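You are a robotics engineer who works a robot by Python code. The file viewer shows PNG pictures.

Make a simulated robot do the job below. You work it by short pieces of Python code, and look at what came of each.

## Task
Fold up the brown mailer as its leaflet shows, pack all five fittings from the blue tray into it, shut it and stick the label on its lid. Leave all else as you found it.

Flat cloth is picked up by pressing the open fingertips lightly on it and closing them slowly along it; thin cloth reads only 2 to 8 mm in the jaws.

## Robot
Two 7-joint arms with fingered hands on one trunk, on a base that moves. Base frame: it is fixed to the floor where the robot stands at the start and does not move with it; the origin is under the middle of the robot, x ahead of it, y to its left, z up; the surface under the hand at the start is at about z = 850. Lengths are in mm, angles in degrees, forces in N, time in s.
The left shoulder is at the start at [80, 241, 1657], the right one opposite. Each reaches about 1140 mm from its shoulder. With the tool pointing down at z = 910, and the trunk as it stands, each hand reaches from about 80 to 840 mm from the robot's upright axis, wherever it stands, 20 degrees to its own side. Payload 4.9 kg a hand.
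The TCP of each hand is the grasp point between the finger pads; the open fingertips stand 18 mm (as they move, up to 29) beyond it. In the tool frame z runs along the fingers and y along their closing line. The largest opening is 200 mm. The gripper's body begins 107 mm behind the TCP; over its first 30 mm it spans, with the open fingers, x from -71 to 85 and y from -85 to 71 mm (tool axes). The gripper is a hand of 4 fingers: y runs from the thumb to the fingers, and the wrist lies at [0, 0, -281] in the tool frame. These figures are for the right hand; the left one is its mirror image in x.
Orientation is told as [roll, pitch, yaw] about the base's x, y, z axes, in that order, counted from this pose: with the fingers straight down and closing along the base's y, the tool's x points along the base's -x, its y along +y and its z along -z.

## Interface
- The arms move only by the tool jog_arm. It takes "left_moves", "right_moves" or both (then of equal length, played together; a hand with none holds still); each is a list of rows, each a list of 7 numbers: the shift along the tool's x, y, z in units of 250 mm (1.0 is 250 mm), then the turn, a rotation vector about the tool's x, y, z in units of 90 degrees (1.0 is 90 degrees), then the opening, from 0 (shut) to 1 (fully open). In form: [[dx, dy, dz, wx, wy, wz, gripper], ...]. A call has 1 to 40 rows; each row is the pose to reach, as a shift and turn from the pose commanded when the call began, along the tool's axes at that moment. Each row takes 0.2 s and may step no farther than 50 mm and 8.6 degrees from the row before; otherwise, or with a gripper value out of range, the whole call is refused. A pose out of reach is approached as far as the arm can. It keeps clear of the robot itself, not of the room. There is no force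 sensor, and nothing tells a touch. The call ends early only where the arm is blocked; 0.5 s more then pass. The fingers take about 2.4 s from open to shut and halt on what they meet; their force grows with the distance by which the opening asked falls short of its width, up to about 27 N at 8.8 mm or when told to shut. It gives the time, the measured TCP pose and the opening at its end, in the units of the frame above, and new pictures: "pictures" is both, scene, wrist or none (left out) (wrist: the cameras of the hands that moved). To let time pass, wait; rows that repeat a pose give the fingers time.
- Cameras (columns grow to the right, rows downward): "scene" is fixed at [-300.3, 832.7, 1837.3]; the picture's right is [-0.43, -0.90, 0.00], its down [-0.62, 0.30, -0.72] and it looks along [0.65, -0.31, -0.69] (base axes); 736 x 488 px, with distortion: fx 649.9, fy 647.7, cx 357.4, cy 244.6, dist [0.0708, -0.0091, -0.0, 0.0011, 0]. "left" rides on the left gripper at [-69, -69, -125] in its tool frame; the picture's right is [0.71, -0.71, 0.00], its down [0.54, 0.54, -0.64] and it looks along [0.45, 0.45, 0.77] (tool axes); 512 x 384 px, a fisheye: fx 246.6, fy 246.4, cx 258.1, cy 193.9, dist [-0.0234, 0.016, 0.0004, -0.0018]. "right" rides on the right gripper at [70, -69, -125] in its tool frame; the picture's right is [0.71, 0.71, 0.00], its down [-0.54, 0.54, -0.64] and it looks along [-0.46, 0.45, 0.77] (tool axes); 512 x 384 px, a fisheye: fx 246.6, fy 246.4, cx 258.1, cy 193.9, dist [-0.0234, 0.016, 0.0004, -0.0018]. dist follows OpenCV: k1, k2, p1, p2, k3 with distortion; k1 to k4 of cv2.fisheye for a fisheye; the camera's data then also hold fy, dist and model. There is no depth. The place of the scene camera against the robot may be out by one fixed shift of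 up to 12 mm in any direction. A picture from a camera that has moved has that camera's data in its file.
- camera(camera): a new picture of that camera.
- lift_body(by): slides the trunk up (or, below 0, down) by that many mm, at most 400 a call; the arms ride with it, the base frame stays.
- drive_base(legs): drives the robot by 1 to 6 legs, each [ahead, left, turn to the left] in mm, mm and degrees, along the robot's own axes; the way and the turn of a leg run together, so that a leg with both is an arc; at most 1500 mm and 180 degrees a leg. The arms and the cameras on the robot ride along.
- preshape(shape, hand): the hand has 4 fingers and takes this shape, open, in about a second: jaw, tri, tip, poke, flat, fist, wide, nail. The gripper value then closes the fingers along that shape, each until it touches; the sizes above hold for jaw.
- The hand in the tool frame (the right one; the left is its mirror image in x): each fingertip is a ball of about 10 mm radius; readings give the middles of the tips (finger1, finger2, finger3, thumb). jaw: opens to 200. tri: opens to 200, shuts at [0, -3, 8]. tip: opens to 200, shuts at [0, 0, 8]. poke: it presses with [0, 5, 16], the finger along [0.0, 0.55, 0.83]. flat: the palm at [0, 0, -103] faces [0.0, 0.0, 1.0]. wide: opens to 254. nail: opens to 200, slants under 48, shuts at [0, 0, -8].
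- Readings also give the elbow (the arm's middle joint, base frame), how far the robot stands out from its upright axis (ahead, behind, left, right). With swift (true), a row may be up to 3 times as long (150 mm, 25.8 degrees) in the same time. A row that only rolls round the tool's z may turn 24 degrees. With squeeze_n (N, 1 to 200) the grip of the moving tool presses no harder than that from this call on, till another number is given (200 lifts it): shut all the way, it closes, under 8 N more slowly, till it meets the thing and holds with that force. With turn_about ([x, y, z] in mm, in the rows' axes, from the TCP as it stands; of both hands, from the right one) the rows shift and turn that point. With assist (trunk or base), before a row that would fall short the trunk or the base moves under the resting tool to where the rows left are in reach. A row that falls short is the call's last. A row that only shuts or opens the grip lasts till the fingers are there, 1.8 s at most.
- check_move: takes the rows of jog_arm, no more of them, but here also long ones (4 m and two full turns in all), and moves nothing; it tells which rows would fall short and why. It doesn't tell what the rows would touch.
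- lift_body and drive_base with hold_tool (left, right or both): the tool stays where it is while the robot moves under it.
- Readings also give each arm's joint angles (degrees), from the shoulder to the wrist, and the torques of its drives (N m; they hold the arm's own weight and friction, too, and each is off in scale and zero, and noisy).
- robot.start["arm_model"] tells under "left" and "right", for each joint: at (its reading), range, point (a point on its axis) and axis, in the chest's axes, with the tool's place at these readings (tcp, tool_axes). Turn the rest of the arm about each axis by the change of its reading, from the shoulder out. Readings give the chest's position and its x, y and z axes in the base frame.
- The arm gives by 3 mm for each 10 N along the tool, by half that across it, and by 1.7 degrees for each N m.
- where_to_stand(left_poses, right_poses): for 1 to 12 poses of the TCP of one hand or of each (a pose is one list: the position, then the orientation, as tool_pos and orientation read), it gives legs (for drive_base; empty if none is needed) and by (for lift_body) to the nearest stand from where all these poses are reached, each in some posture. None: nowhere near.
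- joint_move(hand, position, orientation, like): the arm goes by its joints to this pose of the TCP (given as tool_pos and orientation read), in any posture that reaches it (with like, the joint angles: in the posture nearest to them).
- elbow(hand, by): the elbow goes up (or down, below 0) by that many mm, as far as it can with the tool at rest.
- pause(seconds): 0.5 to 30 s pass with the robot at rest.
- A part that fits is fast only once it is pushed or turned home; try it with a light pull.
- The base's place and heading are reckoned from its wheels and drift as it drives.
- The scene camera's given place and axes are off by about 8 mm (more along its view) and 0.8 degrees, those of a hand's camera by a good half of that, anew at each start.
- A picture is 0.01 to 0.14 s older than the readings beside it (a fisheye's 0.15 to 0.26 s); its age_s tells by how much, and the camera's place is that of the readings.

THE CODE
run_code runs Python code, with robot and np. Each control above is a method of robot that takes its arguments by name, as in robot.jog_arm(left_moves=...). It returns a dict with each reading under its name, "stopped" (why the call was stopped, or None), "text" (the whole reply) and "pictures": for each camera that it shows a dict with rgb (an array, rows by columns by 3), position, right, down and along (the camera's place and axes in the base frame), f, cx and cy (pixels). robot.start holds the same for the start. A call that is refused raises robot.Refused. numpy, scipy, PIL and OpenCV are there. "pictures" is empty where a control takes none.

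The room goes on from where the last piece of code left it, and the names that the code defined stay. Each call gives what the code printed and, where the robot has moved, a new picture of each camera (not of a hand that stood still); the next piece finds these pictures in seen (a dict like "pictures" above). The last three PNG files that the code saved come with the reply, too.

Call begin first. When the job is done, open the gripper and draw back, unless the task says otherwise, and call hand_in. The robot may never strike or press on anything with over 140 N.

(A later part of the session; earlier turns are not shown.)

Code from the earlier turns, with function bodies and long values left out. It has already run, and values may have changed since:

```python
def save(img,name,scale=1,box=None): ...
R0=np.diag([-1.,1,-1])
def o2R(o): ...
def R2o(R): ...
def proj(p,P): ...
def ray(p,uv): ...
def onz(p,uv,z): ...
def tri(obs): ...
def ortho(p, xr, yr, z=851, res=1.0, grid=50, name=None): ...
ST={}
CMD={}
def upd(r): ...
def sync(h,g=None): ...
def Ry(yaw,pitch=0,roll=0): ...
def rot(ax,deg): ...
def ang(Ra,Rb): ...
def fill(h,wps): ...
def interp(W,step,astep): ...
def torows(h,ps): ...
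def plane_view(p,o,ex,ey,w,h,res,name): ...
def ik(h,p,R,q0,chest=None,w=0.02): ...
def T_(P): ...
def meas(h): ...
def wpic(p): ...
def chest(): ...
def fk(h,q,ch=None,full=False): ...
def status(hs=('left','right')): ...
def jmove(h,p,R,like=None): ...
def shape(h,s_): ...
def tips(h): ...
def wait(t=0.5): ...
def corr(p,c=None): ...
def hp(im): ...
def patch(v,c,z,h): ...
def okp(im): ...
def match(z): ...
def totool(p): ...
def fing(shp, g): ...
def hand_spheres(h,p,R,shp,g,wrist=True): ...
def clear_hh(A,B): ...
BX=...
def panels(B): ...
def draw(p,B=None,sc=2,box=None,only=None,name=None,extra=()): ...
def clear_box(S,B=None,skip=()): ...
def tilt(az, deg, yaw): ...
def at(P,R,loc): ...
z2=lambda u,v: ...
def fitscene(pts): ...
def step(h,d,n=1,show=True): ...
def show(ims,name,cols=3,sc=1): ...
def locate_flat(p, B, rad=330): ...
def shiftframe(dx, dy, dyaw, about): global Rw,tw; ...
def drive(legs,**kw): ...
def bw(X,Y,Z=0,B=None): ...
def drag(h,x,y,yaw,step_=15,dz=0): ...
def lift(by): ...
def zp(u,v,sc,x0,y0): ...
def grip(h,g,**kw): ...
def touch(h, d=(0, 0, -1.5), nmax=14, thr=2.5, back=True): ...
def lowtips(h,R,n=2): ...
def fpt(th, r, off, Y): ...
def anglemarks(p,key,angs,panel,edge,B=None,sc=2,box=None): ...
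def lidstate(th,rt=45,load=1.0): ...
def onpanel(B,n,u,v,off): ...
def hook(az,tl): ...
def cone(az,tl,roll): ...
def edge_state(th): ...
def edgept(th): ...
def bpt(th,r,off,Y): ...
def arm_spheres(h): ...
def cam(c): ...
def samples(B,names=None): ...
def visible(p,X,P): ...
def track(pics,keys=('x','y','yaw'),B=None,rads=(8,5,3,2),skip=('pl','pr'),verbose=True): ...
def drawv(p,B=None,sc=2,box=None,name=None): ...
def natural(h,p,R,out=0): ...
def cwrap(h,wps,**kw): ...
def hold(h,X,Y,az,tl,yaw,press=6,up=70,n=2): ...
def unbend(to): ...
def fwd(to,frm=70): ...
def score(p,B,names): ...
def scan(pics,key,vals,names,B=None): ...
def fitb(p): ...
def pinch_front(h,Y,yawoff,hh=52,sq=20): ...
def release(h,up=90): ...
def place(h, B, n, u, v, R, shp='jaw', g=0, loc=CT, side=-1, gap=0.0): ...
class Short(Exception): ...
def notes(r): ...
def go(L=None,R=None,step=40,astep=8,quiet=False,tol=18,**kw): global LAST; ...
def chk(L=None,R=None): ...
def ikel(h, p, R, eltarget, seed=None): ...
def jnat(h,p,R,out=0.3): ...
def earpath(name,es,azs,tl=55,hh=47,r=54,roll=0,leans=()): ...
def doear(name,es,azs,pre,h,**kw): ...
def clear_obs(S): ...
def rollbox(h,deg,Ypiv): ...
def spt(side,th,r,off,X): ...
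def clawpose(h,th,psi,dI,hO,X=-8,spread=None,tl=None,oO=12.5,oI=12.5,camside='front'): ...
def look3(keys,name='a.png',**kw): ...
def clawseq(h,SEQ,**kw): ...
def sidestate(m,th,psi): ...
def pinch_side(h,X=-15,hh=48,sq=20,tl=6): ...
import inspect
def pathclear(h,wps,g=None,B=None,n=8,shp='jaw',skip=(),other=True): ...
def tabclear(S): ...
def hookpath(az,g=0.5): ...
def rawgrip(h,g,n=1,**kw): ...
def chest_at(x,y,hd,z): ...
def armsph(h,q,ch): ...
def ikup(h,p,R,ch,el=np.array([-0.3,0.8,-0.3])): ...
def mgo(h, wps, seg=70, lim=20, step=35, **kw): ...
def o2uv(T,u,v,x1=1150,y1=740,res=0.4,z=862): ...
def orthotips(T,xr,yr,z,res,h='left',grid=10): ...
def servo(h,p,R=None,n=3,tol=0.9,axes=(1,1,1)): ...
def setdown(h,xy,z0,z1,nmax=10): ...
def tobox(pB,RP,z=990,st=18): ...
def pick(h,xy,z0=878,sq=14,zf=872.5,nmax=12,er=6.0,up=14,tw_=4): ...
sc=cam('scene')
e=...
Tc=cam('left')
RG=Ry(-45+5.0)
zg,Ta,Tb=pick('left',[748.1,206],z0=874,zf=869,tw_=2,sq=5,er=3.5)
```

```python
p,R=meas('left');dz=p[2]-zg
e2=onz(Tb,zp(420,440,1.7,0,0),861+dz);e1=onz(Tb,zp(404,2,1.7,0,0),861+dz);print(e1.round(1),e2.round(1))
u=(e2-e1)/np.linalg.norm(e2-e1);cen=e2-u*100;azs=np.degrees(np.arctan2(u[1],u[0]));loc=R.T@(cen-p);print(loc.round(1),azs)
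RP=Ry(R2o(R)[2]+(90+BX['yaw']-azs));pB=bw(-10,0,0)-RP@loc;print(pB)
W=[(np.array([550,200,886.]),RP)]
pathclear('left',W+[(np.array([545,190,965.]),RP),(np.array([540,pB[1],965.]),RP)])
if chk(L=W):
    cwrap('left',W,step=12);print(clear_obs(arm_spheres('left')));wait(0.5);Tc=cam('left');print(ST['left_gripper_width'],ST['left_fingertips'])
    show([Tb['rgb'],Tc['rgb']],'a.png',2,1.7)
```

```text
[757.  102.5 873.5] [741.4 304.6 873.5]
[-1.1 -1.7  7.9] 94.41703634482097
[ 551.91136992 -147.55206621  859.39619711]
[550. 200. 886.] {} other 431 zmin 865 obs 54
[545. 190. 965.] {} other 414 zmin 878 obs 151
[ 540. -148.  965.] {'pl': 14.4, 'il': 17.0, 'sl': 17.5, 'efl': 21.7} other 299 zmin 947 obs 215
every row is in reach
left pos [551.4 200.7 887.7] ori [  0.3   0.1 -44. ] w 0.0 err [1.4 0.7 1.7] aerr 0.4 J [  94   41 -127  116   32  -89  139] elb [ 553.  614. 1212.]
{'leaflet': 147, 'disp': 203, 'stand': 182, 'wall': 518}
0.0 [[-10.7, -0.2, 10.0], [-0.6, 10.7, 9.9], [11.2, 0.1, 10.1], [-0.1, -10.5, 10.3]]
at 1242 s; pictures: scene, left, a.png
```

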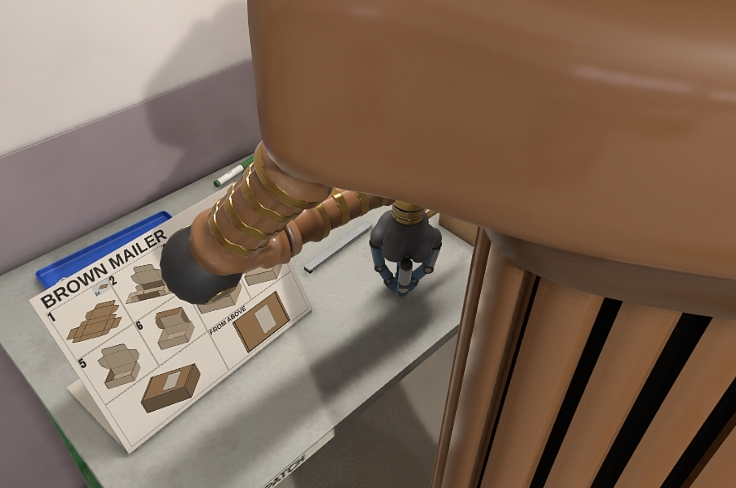

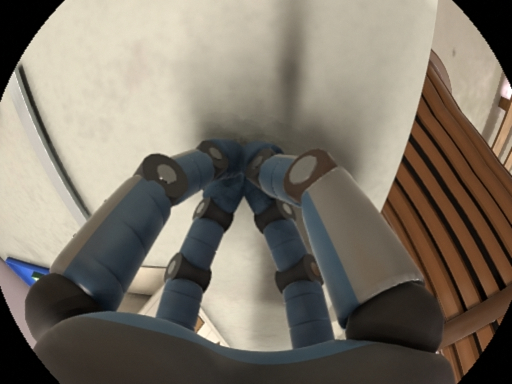

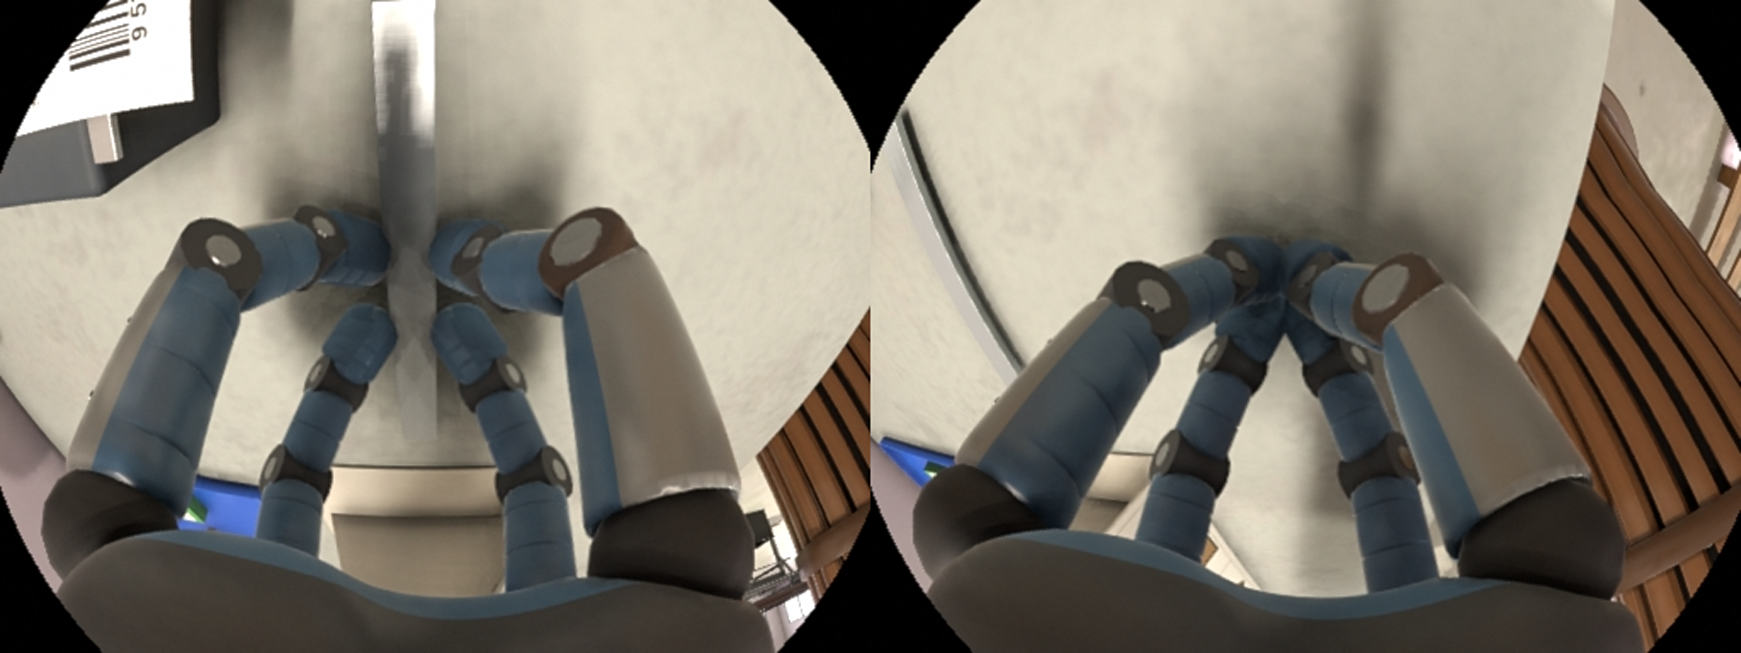

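```python
RY=Ry(-45-32.9);cY=np.array([971.6,601.4])-4*np.array([0.543,0.84])
W=[(np.array([570,200,990.]),Ry(-45),0.44),(np.array([935,210,1000.]),Ry(-45),0.44),(np.array([975,450,980.]),Ry(-60),0.44),(np.r_[cY,960],RY,0.44),(np.r_[cY,915],RY,0.44)]
if chk(L=W):
    mgo('left',W,seg=120,lim=12,squeeze_n=200);grip('left',0.44);print(servo('left',np.r_[cY,915]));wait(0.6);Tc=cam('left');print(clear_obs(arm_spheres('left')))
    show([Tc['rgb']],'b.png',1,2);show([orthotips(Tc,(890,1070),(480,730),872,0.25)],'a.png',1)
```

```text
every row is in reach
left pos [970.3 599.4 913.3] ori [ -0.1   0.1 -77.9] w 87.8 err [ 0.8  1.4 -1.7] aerr 0.1 J [ 103   61 -100   69   65  -71   37] elb [ 604.  731. 1342.]
min clearance 68
left width 87.8
[969.31162954 597.12932713 915.6       ]
{'leaflet': 77, 'disp': 372, 'stand': 68, 'wall': 84}
at 1260 s; pictures: scene, left, b.png, a.png
```

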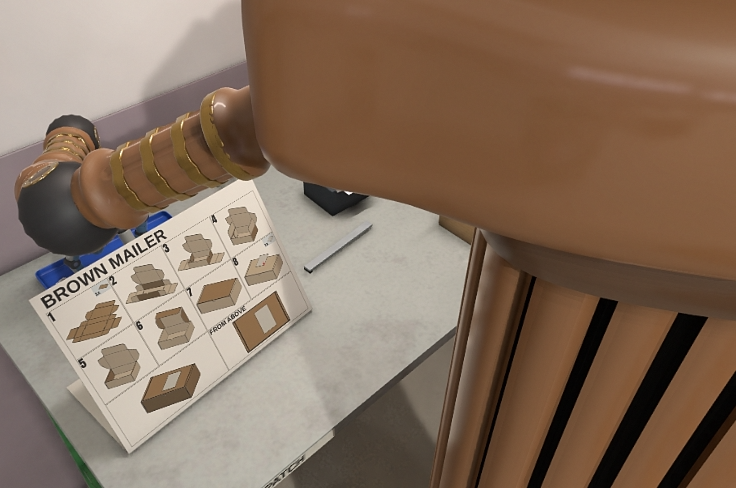

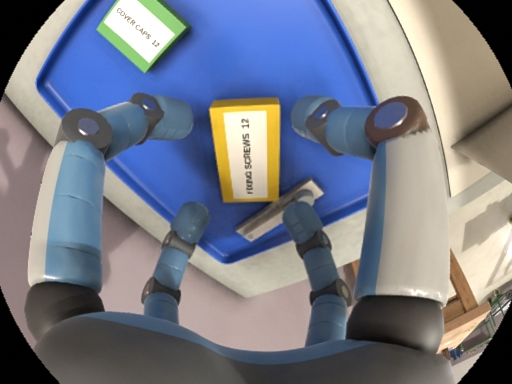

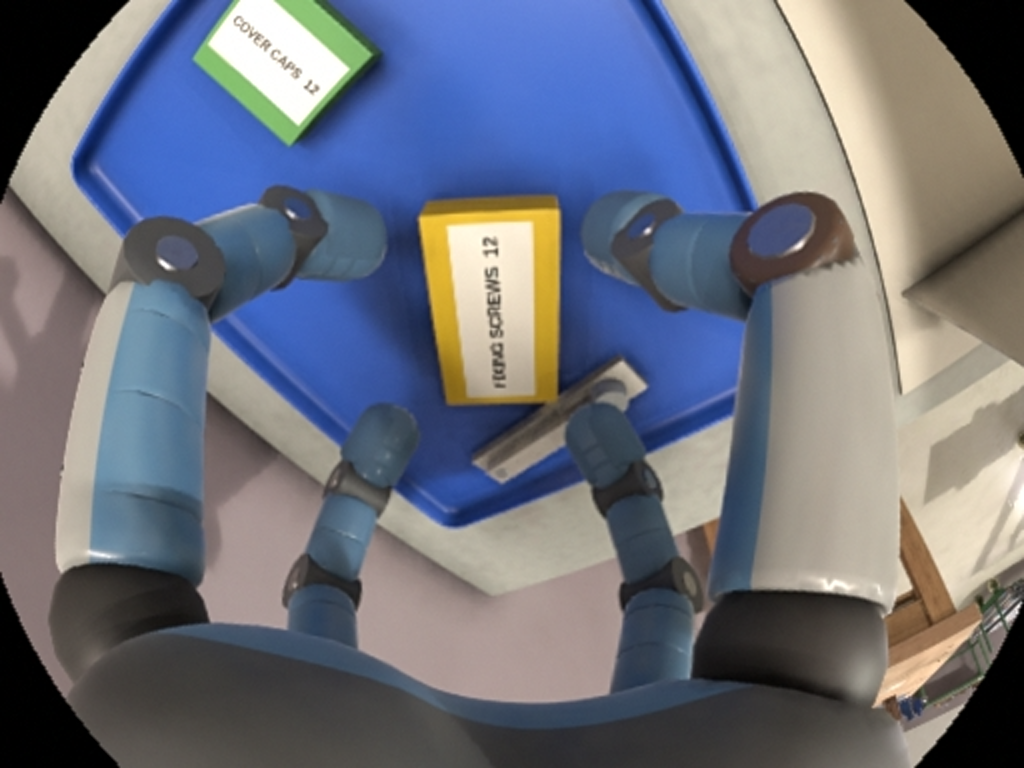

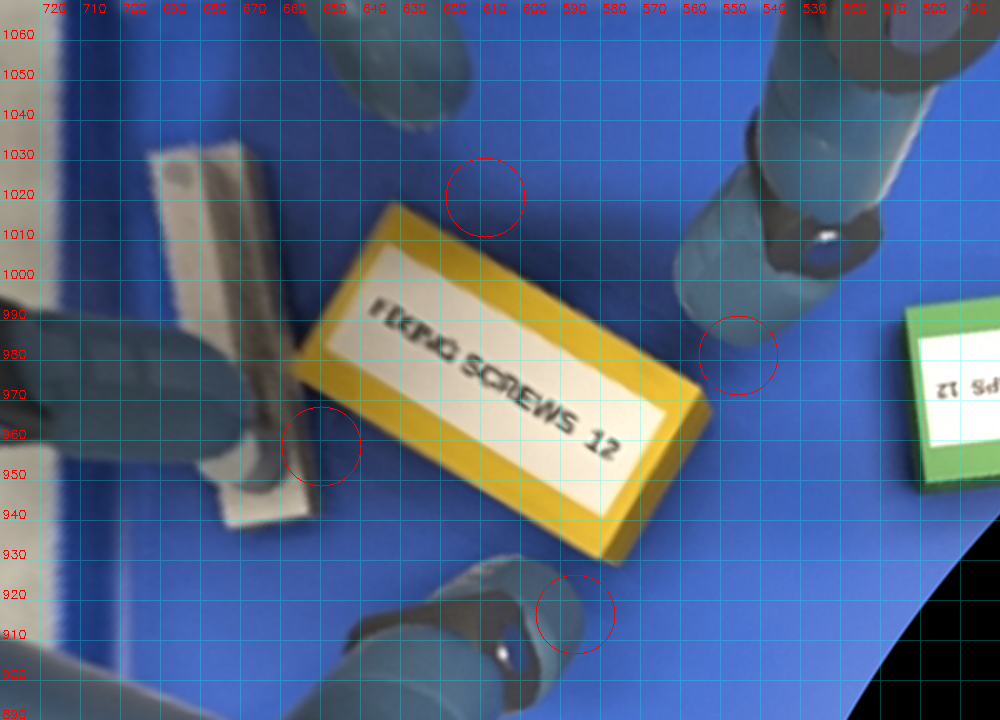

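```python
zg,Ta,Tb=pick('left',[972,601],z0=880,zf=873,tw_=1,sq=12,er=2.5,up=25)
print(meas('left')[0],tips('left'))
```

```text
down [971.6 601.4 879.6] [-0.1  1.3  2.6] [871.6 871.3 872.  871.6]
Traceback (most recent call last):
  File "code157", line 1, in <module>
    zg,Ta,Tb=pick('left',[972,601],z0=880,zf=873,tw_=1,sq=12,er=2.5,up=25)
             ~~~~^^^^^^^^^^^^^^^^^^^^^^^^^^^^^^^^^^^^^^^^^^^^^^^^^^^^^^^^^
  File "code151", line 8, in pick
    if meas(h)[0][2]>zf+3: raise Short('not down')
                           ^^^^^^^^^^^^^^^^^^^^^^^
Short: not down
at 1265 s; pictures: scene, left
```

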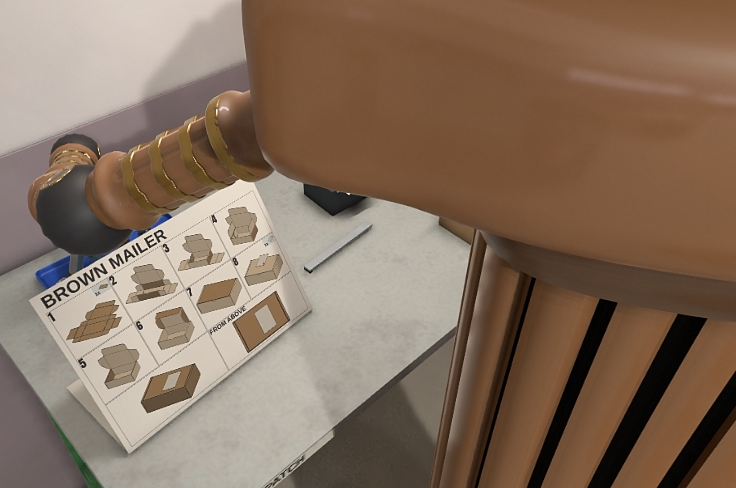

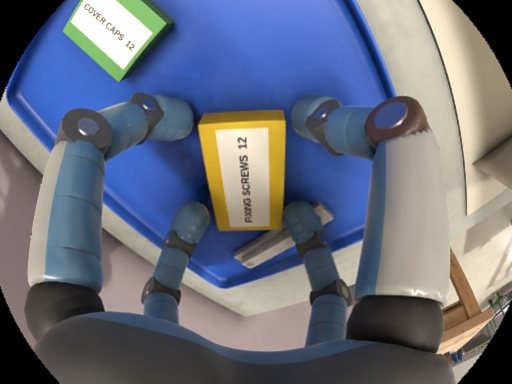

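```python
for i in range(5):
    step('left',[0,0,-1.5],1);e=meas('left')[0]-CMD['left'][0]
    if e[2]>4.2: break
print(ST['left_fingertips'])
```

```text
[971.7 600.2 875.5] err [1.7 1.  1.9] a 0.1 tipz [869.4 869.1 869.8 869.4] tq [-1.4 25.2 11.5  5.9  0.2  0.   0.2]
[971.7 600.2 874. ] err [0.3 0.8 1.1] a 0.1 tipz [867.1 866.8 867.5 867.1] tq [-0.8 25.5 11.   6.2  0.2 -0.1  0.2]
[971.7 600.2 872.5] err [0.9 1.1 1.3] a 0.1 tipz [865.8 865.5 866.2 865.8] tq [-1.1 25.4 11.8  6.6  0.2 -0.1  0.2]
[971.7 600.2 871. ] err [2.1 0.4 2.4] a 0.2 tipz [865.3 865.1 865.9 865.4] tq [-1.2 24.4 11.2  5.5  0.3 -0.   0.2]
[971.7 600.2 869.5] err [2.1 0.2 3.5] a 0.1 tipz [865.  864.8 865.8 864.9] tq [-1.  23.2 10.6  5.2  0.2 -0.1  0.2]
[[-53.2, 0.8, 7.9], [0.2, 52.5, 8.2], [54.2, -0.4, 7.3], [0.2, -54.1, 8.1]]
at 1267 s; pictures: scene, left
```

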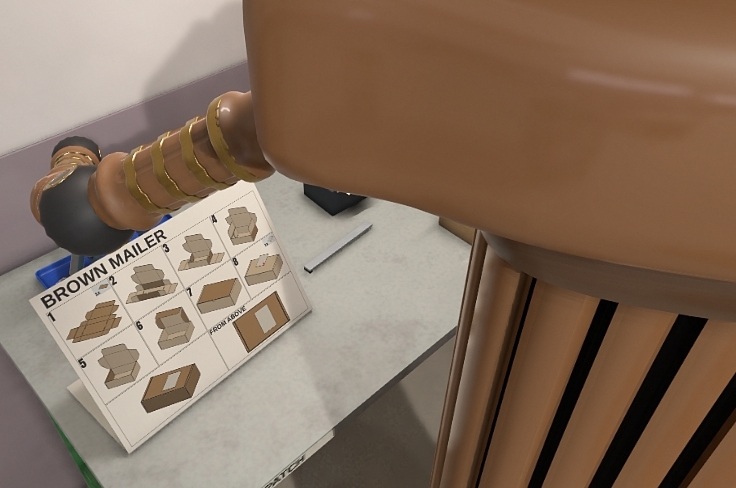

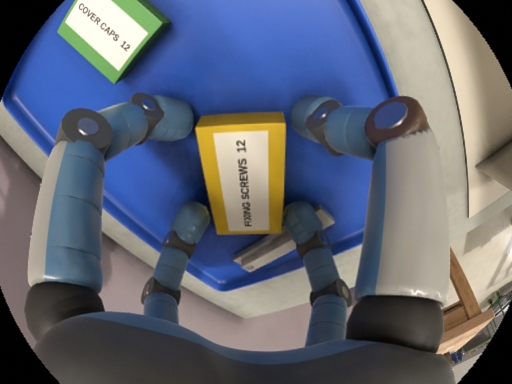

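```python
step('left',[0,0,1],1,False)
grip('left',0.0,squeeze_n=12);zg=meas('left')[0][2];print(ST['left_fingertips'],zg);Ta=cam('left')
cwrap('left',[(np.r_[CMD['left'][0][:2],zg+24],)],step=4,quiet=True)
cwrap('left',[(CMD['left'][0]+[0,-25,0],),(CMD['left'][0]+[0,0,0],),(CMD['left'][0]+[0,-20,0],)],step=12,quiet=True)
wait(0.5);Tb=cam('left');print(ST['left_gripper_width'],ST['left_fingertips'])
show([Ta['rgb'],Tb['rgb']],'a.png',2,1.7)
```

```text
left width 71.8
[[-43.7, 2.9, 7.0], [-2.9, 42.4, 6.4], [43.3, -1.4, 7.3], [-0.5, -43.6, 7.2]] 872.7
71.7 [[-43.7, 2.9, 7.0], [-1.9, 43.4, 6.9], [43.3, -1.4, 7.3], [-0.5, -43.6, 7.2]]
at 1275 s; pictures: scene, left, a.png
```

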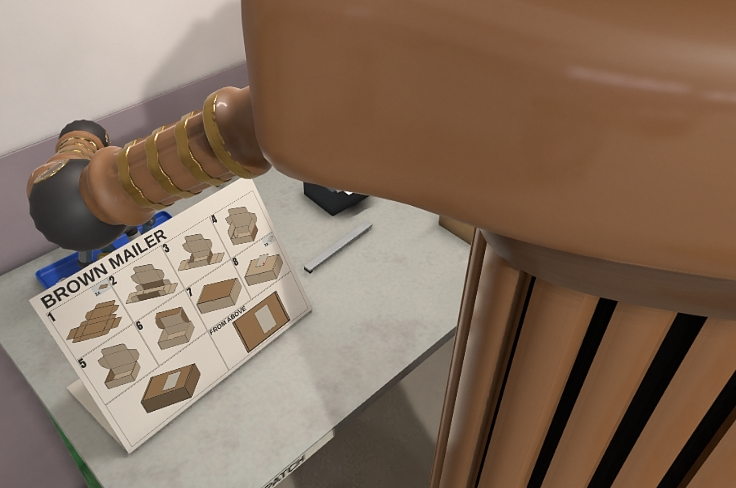

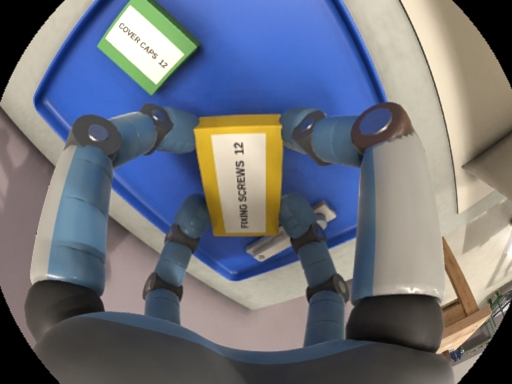

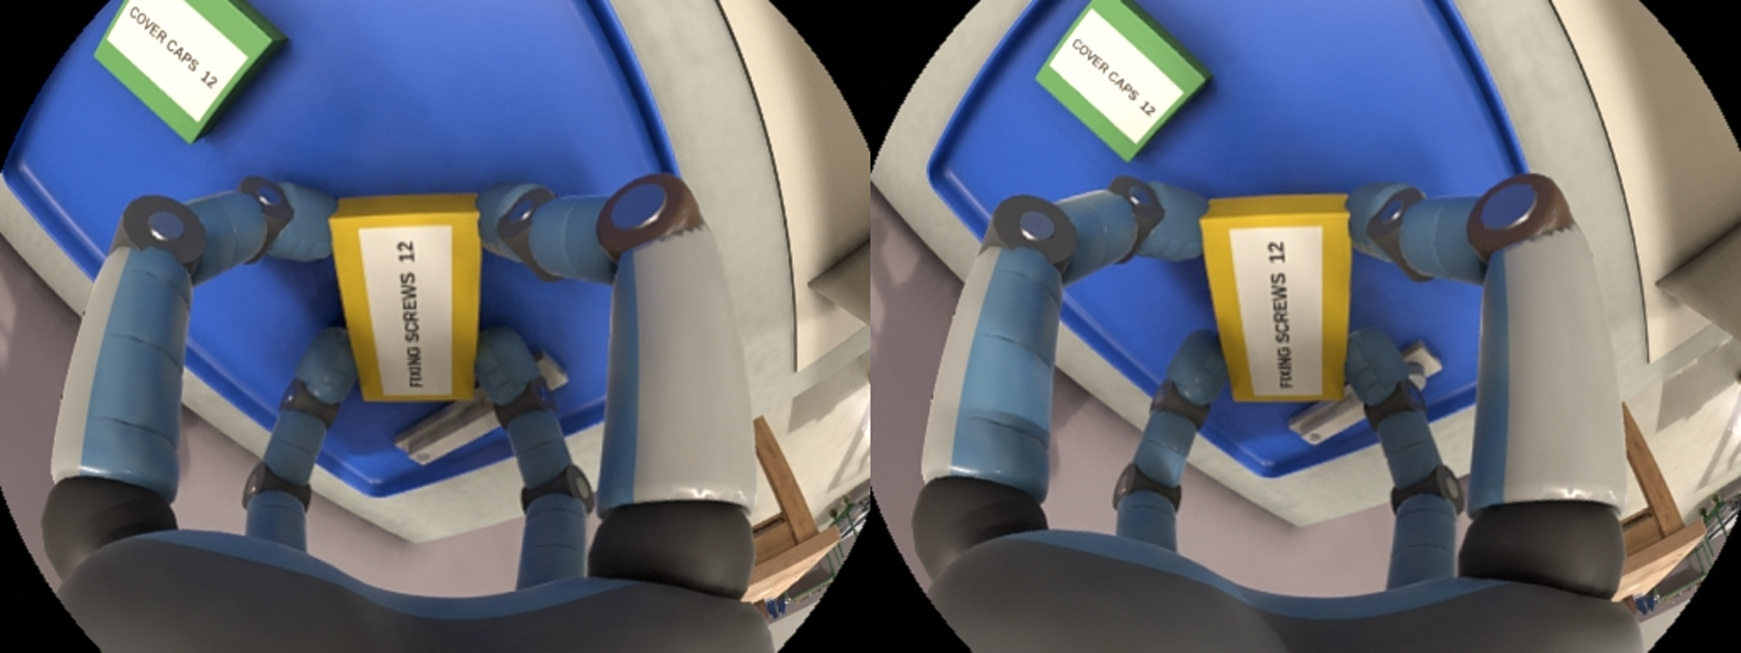

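```python
R1=Ry(-135)
W=[(np.array([972,560,918.]),),(np.array([955,255,918.]),Ry(-90)),(np.array([760,250,918.]),Ry(-110)),(np.array([640,200,918.]),R1),(np.array([630,145,905.]),R1)]
pathclear('left',W,g=0.36)
if chk(L=W):
    mgo('left',W,step=18,seg=120,lim=10);print(ST['left_gripper_width'])
    setdown('left',[630,145],875,869);step('left',[0,0,1.5],1,False)
    grip('left',0.45,squeeze_n=200)
    cwrap('left',[(CMD['left'][0]+[0,0,35],)],step=10,quiet=True)
    mgo('left',[(np.array([690,215,930.]),Ry(-90)),(np.array([745,210,925.]),Ry(-40),0.22)]);grip('left',0.22);wait(0.6);Tc=cam('left')
    show([Tc['rgb']],'b.png',1,2);show([orthotips(Tc,(570,820),(70,330),861,0.25)],'a.png',1)
```

```text
[972. 560. 918.] {} other 938 zmin 881 obs 97
[955. 255. 918.] {} other 759 zmin 900 obs 68
[760. 250. 918.] {} other 580 zmin 900 obs 48
[640. 200. 918.] {} other 472 zmin 900 obs 55
[630. 145. 905.] {} other 432 zmin 887 obs 121
every row is in reach
left pos [630.3 144.6 904.7] ori [  -0.2    0.2 -134.9] w 71.7 err [ 0.3 -0.4 -0.3] aerr 0.3 J [  73   54 -117  107   47  -80   54] elb [ 663.  547. 1289.]
min clearance 41
71.7
left pos [632.7 143.9 901. ] ori [  -0.3    0.2 -135.1] w 71.7 err [ 2.7 -1.1  1. ] aerr 0.4 J [  73   54 -117  106   47  -79   54] elb [ 665.  545. 1290.]
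min clearance 101
down [628.8 144.9 868.1] [ 1.2 -1.1  2.1] [861.5 861.  861.  861.1]
left width 92.5
left pos [744.7 210.  927.6] ori [  0.    0.2 -39.8] w 43.3 err [-0.3 -0.   2.6] aerr 0.3 J [ 89  38 -99 102  38 -94 118] elb [ 568.  590. 1213.]
min clearance 52
left width 43.4
at 1304 s; pictures: scene, left, b.png, a.png
```

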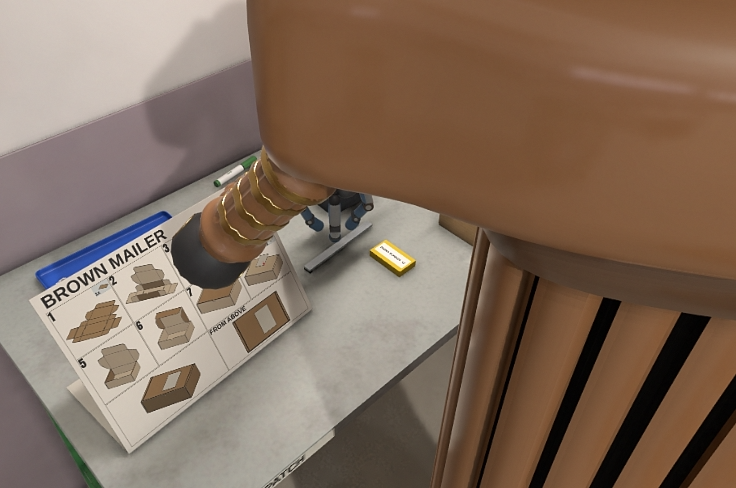

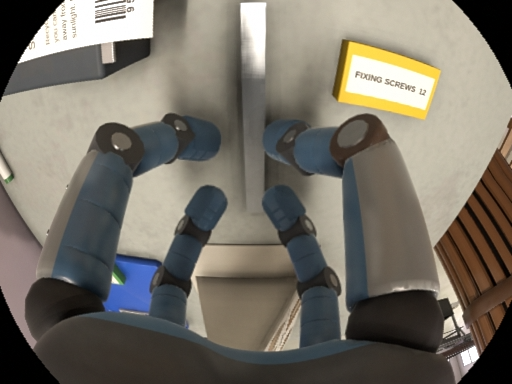

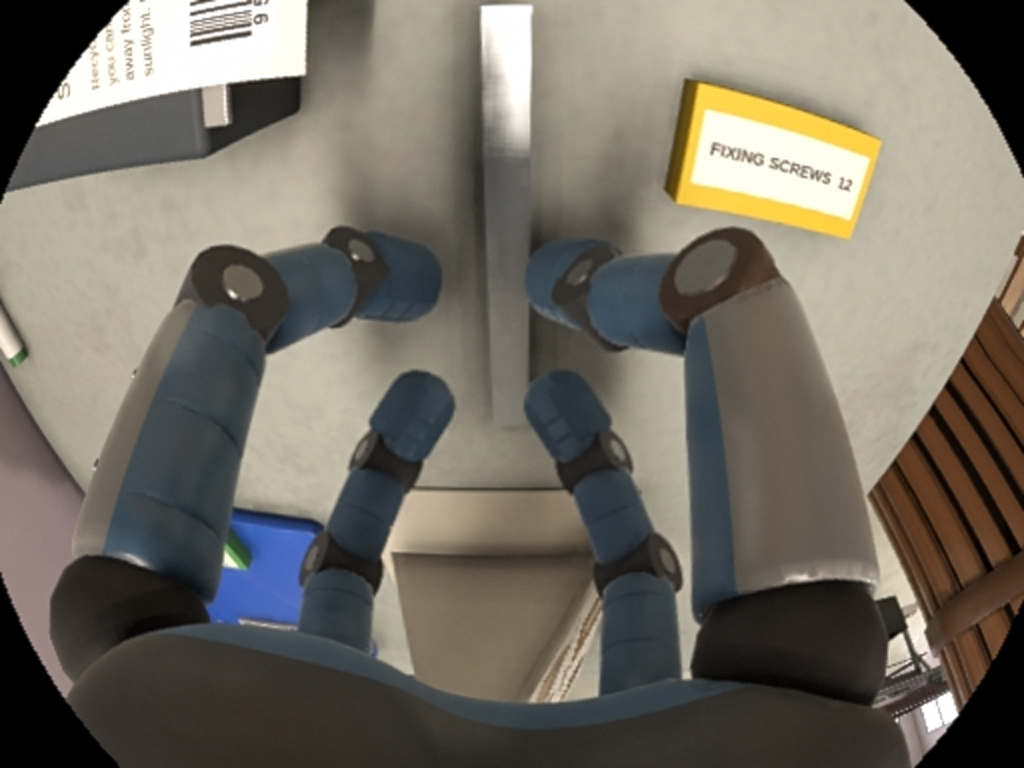

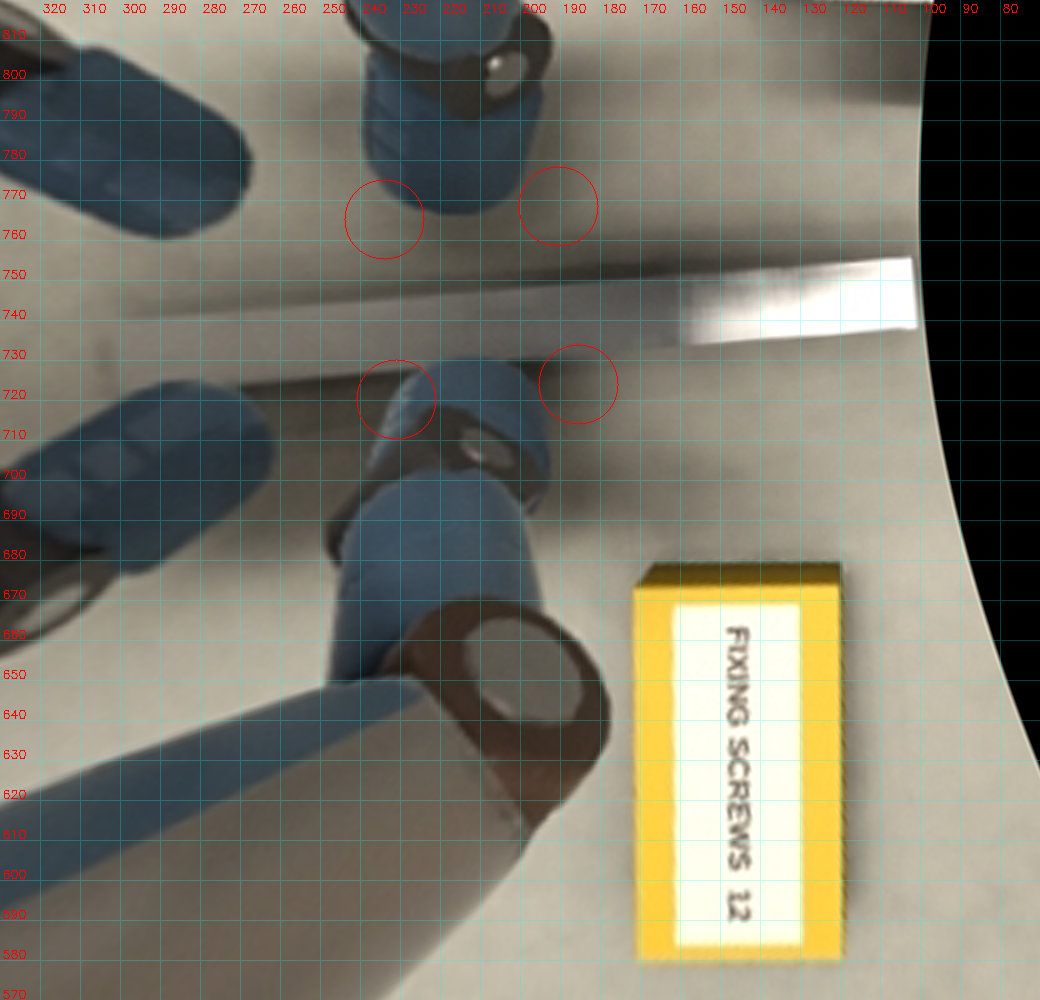

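```python
RG=Ry(-45+4.4)
cwrap('left',[(np.array([739,204,895.]),RG,0.22)],step=10,quiet=True)
def down(h,xy,z0,zf,er=3.5,nmax=12):
    cwrap(h,[(np.r_[CMD[h][0][:2],z0+8],)],step=10,quiet=True);servo(h,np.r_[xy,0],axes=(1,1,0),n=2)
    cwrap(h,[(np.r_[CMD[h][0][:2],z0],)],step=5,quiet=True);servo(h,np.r_[xy,0],axes=(1,1,0),n=1)
    for i in range(nmax):
        step(h,[0,0,-1.5],1,show=False);e=meas(h)[0]-CMD[h][0]
        if e[2]>er and meas(h)[0][2]<zf+2 or e[2]>7: break
    print('down',meas(h)[0].round(1),e.round(1),tips(h)[:,2])
    if meas(h)[0][2]>zf+3: raise Short('not down')
down('left',[739,204],874,869)
grip('left',0.0,squeeze_n=9);zg=meas('left')[0][2];print(ST['left_fingertips'],zg)
R0=Ry(-45);cwrap('left',[(np.array([712,226,zg+1.5]),R0)],step=6);print(ST['left_gripper_width'],ST['left_fingertips'])
Rp=rot([1,0,0],-6.8)@R0
cwrap('left',[(np.array([712,229,zg+8]),R0),(np.array([712,231,zg+23]),Rp)],step=4,astep=2);print(ST['left_gripper_width'],ST['left_fingertips'])
Tc=cam('left');show([Tc['rgb']],'b.png',1,2)
```

```text
down [738.9 203.4 869.9] [-0.3 -0.3  4.9] [862.2 862.3 861.4 862.2]
left width 30.3
[[-22.3, 1.5, 6.2], [-2.0, 20.6, 5.3], [20.9, -0.7, 7.3], [0.6, -23.1, 6.5]] 868.6
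left pos [711.9 225.4 868.7] ori [  0.    0.1 -45. ] w 30.8 err [0. 0. 0.] aerr 0.0 J [  95   37 -109  101   35  -88  114] elb [ 542.  603. 1202.]
Traceback (most recent call last):
  File "code161", line 13, in <module>
    R0=Ry(-45);cwrap('left',[(np.array([712,226,zg+1.5]),R0)],step=6);print(ST['left_gripper_width'],ST['left_fingertips'])
               ~~~~~^^^^^^^^^^^^^^^^^^^^^^^^^^^^^^^^^^^^^^^^^^^^^^^^^
  File "code61", line 2, in cwrap
    def cwrap(h,wps,**kw): return go(**{h[0].upper():wps},**kw)
                                  ~~^^^^^^^^^^^^^^^^^^^^^^^^^^^
  File "code68", line 20, in go
    status(hs);raise Short(str(r['stopped']))
               ^^^^^^^^^^^^^^^^^^^^^^^^^^^^^^
Short: None
at 1316 s; pictures: scene, left
```

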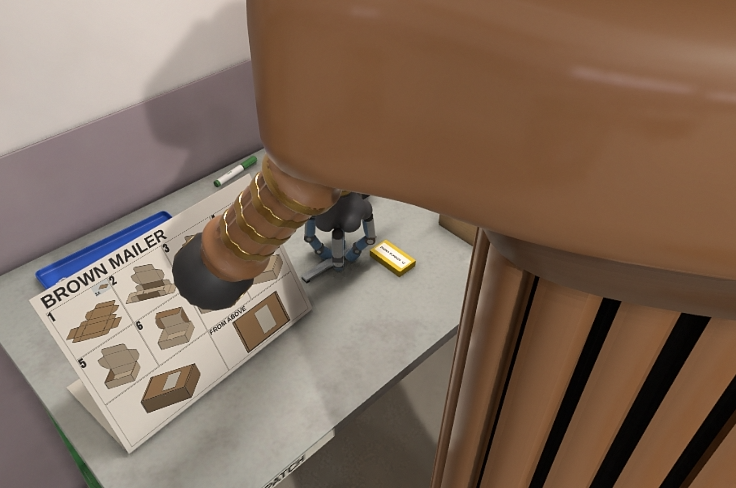

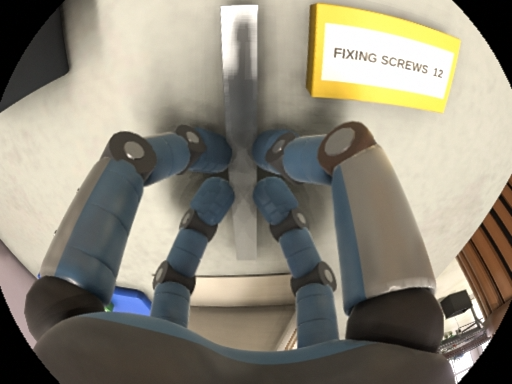

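```python
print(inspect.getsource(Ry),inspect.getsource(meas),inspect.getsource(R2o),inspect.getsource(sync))
R0=np.diag([-1.,1.,-1.])
sync('left',0.0);status(['left']);print(CMD['left'][1].round(3),Ry(-45).round(3),tips('left'),ST['left_fingertips'],ST['left_gripper_width'])
```

```text
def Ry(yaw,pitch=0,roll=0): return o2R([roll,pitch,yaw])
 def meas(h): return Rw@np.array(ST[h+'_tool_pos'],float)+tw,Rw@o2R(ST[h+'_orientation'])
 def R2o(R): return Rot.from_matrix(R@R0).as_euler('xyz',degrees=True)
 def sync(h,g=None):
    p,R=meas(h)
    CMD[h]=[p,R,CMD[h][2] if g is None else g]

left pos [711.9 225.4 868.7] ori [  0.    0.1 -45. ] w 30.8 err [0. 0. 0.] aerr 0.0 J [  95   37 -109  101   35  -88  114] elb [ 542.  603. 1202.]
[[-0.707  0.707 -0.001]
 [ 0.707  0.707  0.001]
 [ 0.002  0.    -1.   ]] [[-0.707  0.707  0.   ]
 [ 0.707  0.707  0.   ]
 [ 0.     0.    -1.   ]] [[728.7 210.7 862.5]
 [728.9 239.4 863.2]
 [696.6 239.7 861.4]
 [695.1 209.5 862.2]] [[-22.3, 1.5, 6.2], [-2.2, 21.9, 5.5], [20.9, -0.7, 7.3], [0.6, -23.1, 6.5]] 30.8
at 1316 s; pictures: none, as the robot has not moved
```

```python
RV=Ry(-45);Rp=rot([1,0,0],-6.8)@RV
cwrap('left',[(np.array([712,228,zg+7]),RV),(np.array([712,230,zg+22]),Rp)],step=4,astep=2);print(ST['left_gripper_width'],ST['left_fingertips'])
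Ta=cam('left')
ok=ST['left_gripper_width']>24
if ok:
    cwrap('left',[(np.array([655,230,zg+22]),Rp)],step=7);print(ST['left_gripper_width'],ST['left_fingertips'])
Tb=cam('left');show([Ta['rgb'],Tb['rgb']],'a.png',2,1.7)
```

```text
left pos [712.7 229.6 893.2] ori [ -4.7  -4.6 -44.7] w 30.8 err [ 0.7 -0.4  2.6] aerr 0.3 J [ 100   42 -112  106   40  -82  115] elb [ 544.  639. 1220.]
30.8 [[-22.3, 1.5, 6.2], [-2.2, 21.9, 5.5], [20.9, -0.7, 7.3], [0.6, -23.1, 6.5]]
left pos [656.  229.3 892.4] ori [ -4.7  -4.6 -44.6] w 30.3 err [ 1.  -0.7  1.8] aerr 0.3 J [  96   51 -123  112   42  -74  130] elb [ 589.  661. 1267.]
30.3 [[-21.9, 0.6, 7.1], [-0.7, 22.5, 7.3], [22.0, -0.8, 6.9], [0.6, -23.1, 6.5]]
at 1319 s; pictures: scene, left, a.png
```

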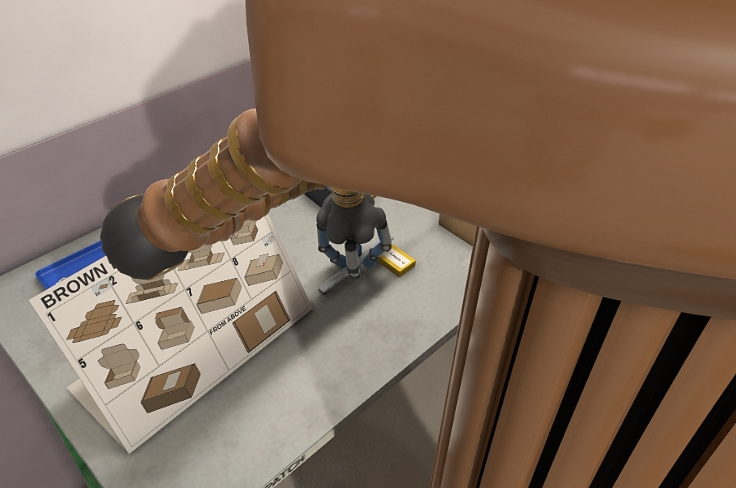

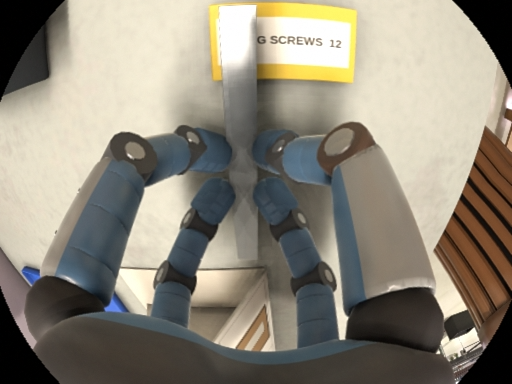

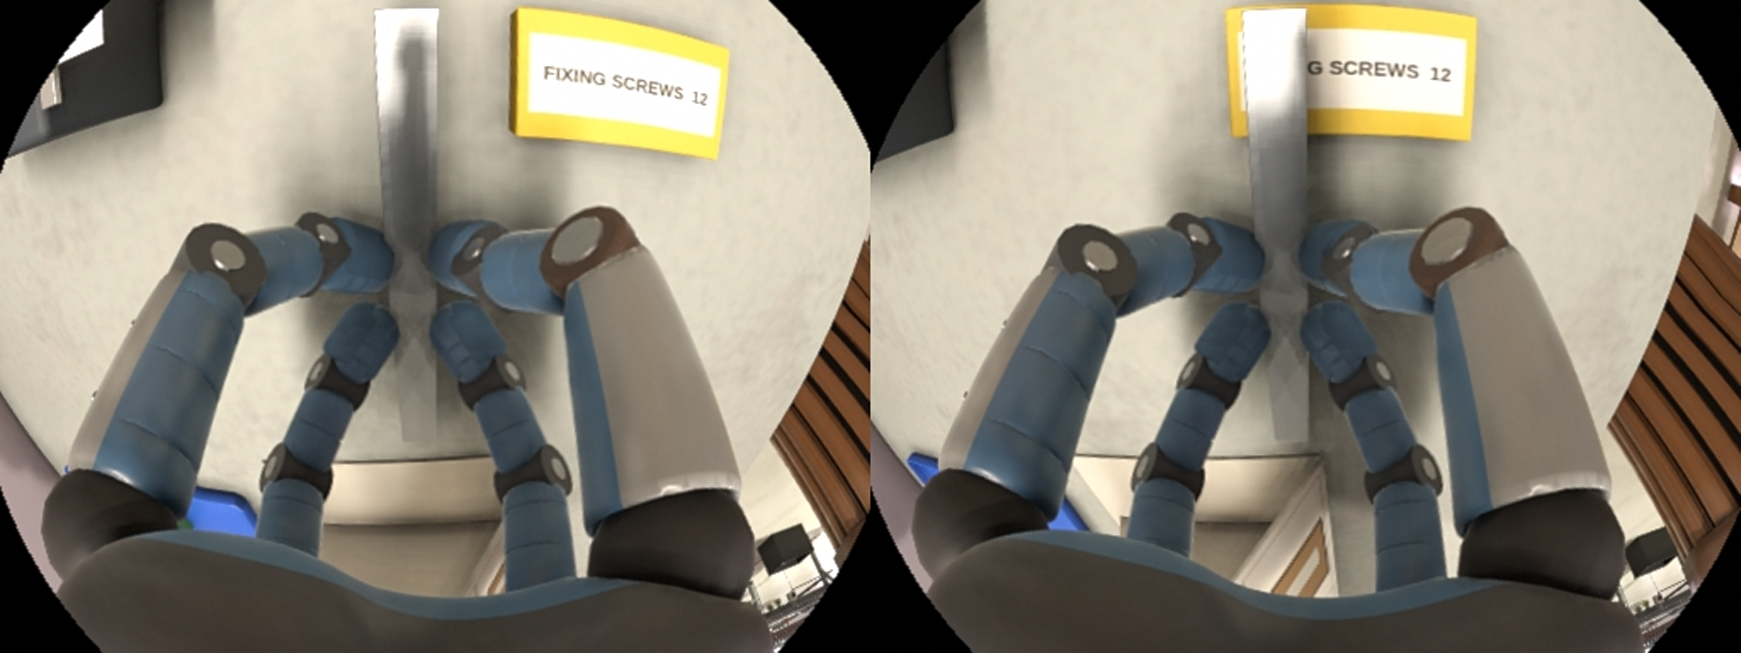

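```python
cwrap('left',[(np.array([645,230,zg+20]),Rp)],step=7,quiet=True)
for i in range(10):
    step('left',[0,0,-1.5],1);e=meas('left')[0]-CMD['left'][0]
    if e[2]>3.8 or meas('left')[0][2]<878: break
grip('left',0.22,squeeze_n=200);wait(0.5);Ta=cam('left');show([Ta['rgb']],'b.png',1,2)
sc=cam('scene');show([sc['rgb'][215:315,300:430]],'a.png',1,7)
```

```text
[645.  230.  887.1] err [2.  0.4 1.9] a 0.3 tipz [883.6 880.  880.5 884.4] tq [-0.8 12.6 11.  13.8  0.3  0.2  0.1]
[645.  230.  885.6] err [ 1.1 -0.3  1.3] a 0.3 tipz [881.5 877.9 878.4 882.3] tq [-1.  13.2 10.8 14.4  0.3  0.3  0.2]
[645.  230.  884.1] err [0.9 1.5 1.4] a 0.3 tipz [880.1 876.5 877.  880.9] tq [-1.1 13.2 11.  13.8  0.3  0.2  0.2]
[645.  230.  882.6] err [0.6 0.6 1.7] a 0.3 tipz [878.9 875.3 875.8 879.7] tq [-0.8 13.1 10.3 13.7  0.3  0.2  0.2]
[645.  230.  881.1] err [ 0.3 -0.7  1. ] a 0.3 tipz [876.7 873.  873.6 877.5] tq [-1.1 13.  10.9 14.3  0.3  0.2  0.2]
[645.  230.  879.6] err [ 0.7 -0.6  1. ] a 0.3 tipz [875.2 871.6 872.1 876. ] tq [-0.8 13.  10.4 14.   0.3  0.2  0.2]
[645.  230.  878.1] err [1.5 0.9 1.9] a 0.3 tipz [874.6 871.  871.5 875.4] tq [-1.  13.7 11.  13.5  0.4  0.3  0.1]
[645.  230.  876.6] err [1.7 1.5 2.4] a 0.3 tipz [873.6 870.2 870.5 874.4] tq [-0.8 13.2 10.  13.7  0.2  0.4  0.2]
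[645.  230.  875.1] err [1.9 1.8 3.5] a 0.2 tipz [873.3 869.8 870.  874. ] tq [-1.4 13.4  9.9 12.6  0.3  0.2  0.3]
[645.  230.  873.6] err [1.8 1.1 4.4] a 0.2 tipz [872.7 869.2 869.4 873.4] tq [-1.1 12.6  9.1 11.3  0.4  0.2  0.2]
left width 45.1
at 1329 s; pictures: scene, left, b.png, a.png
```

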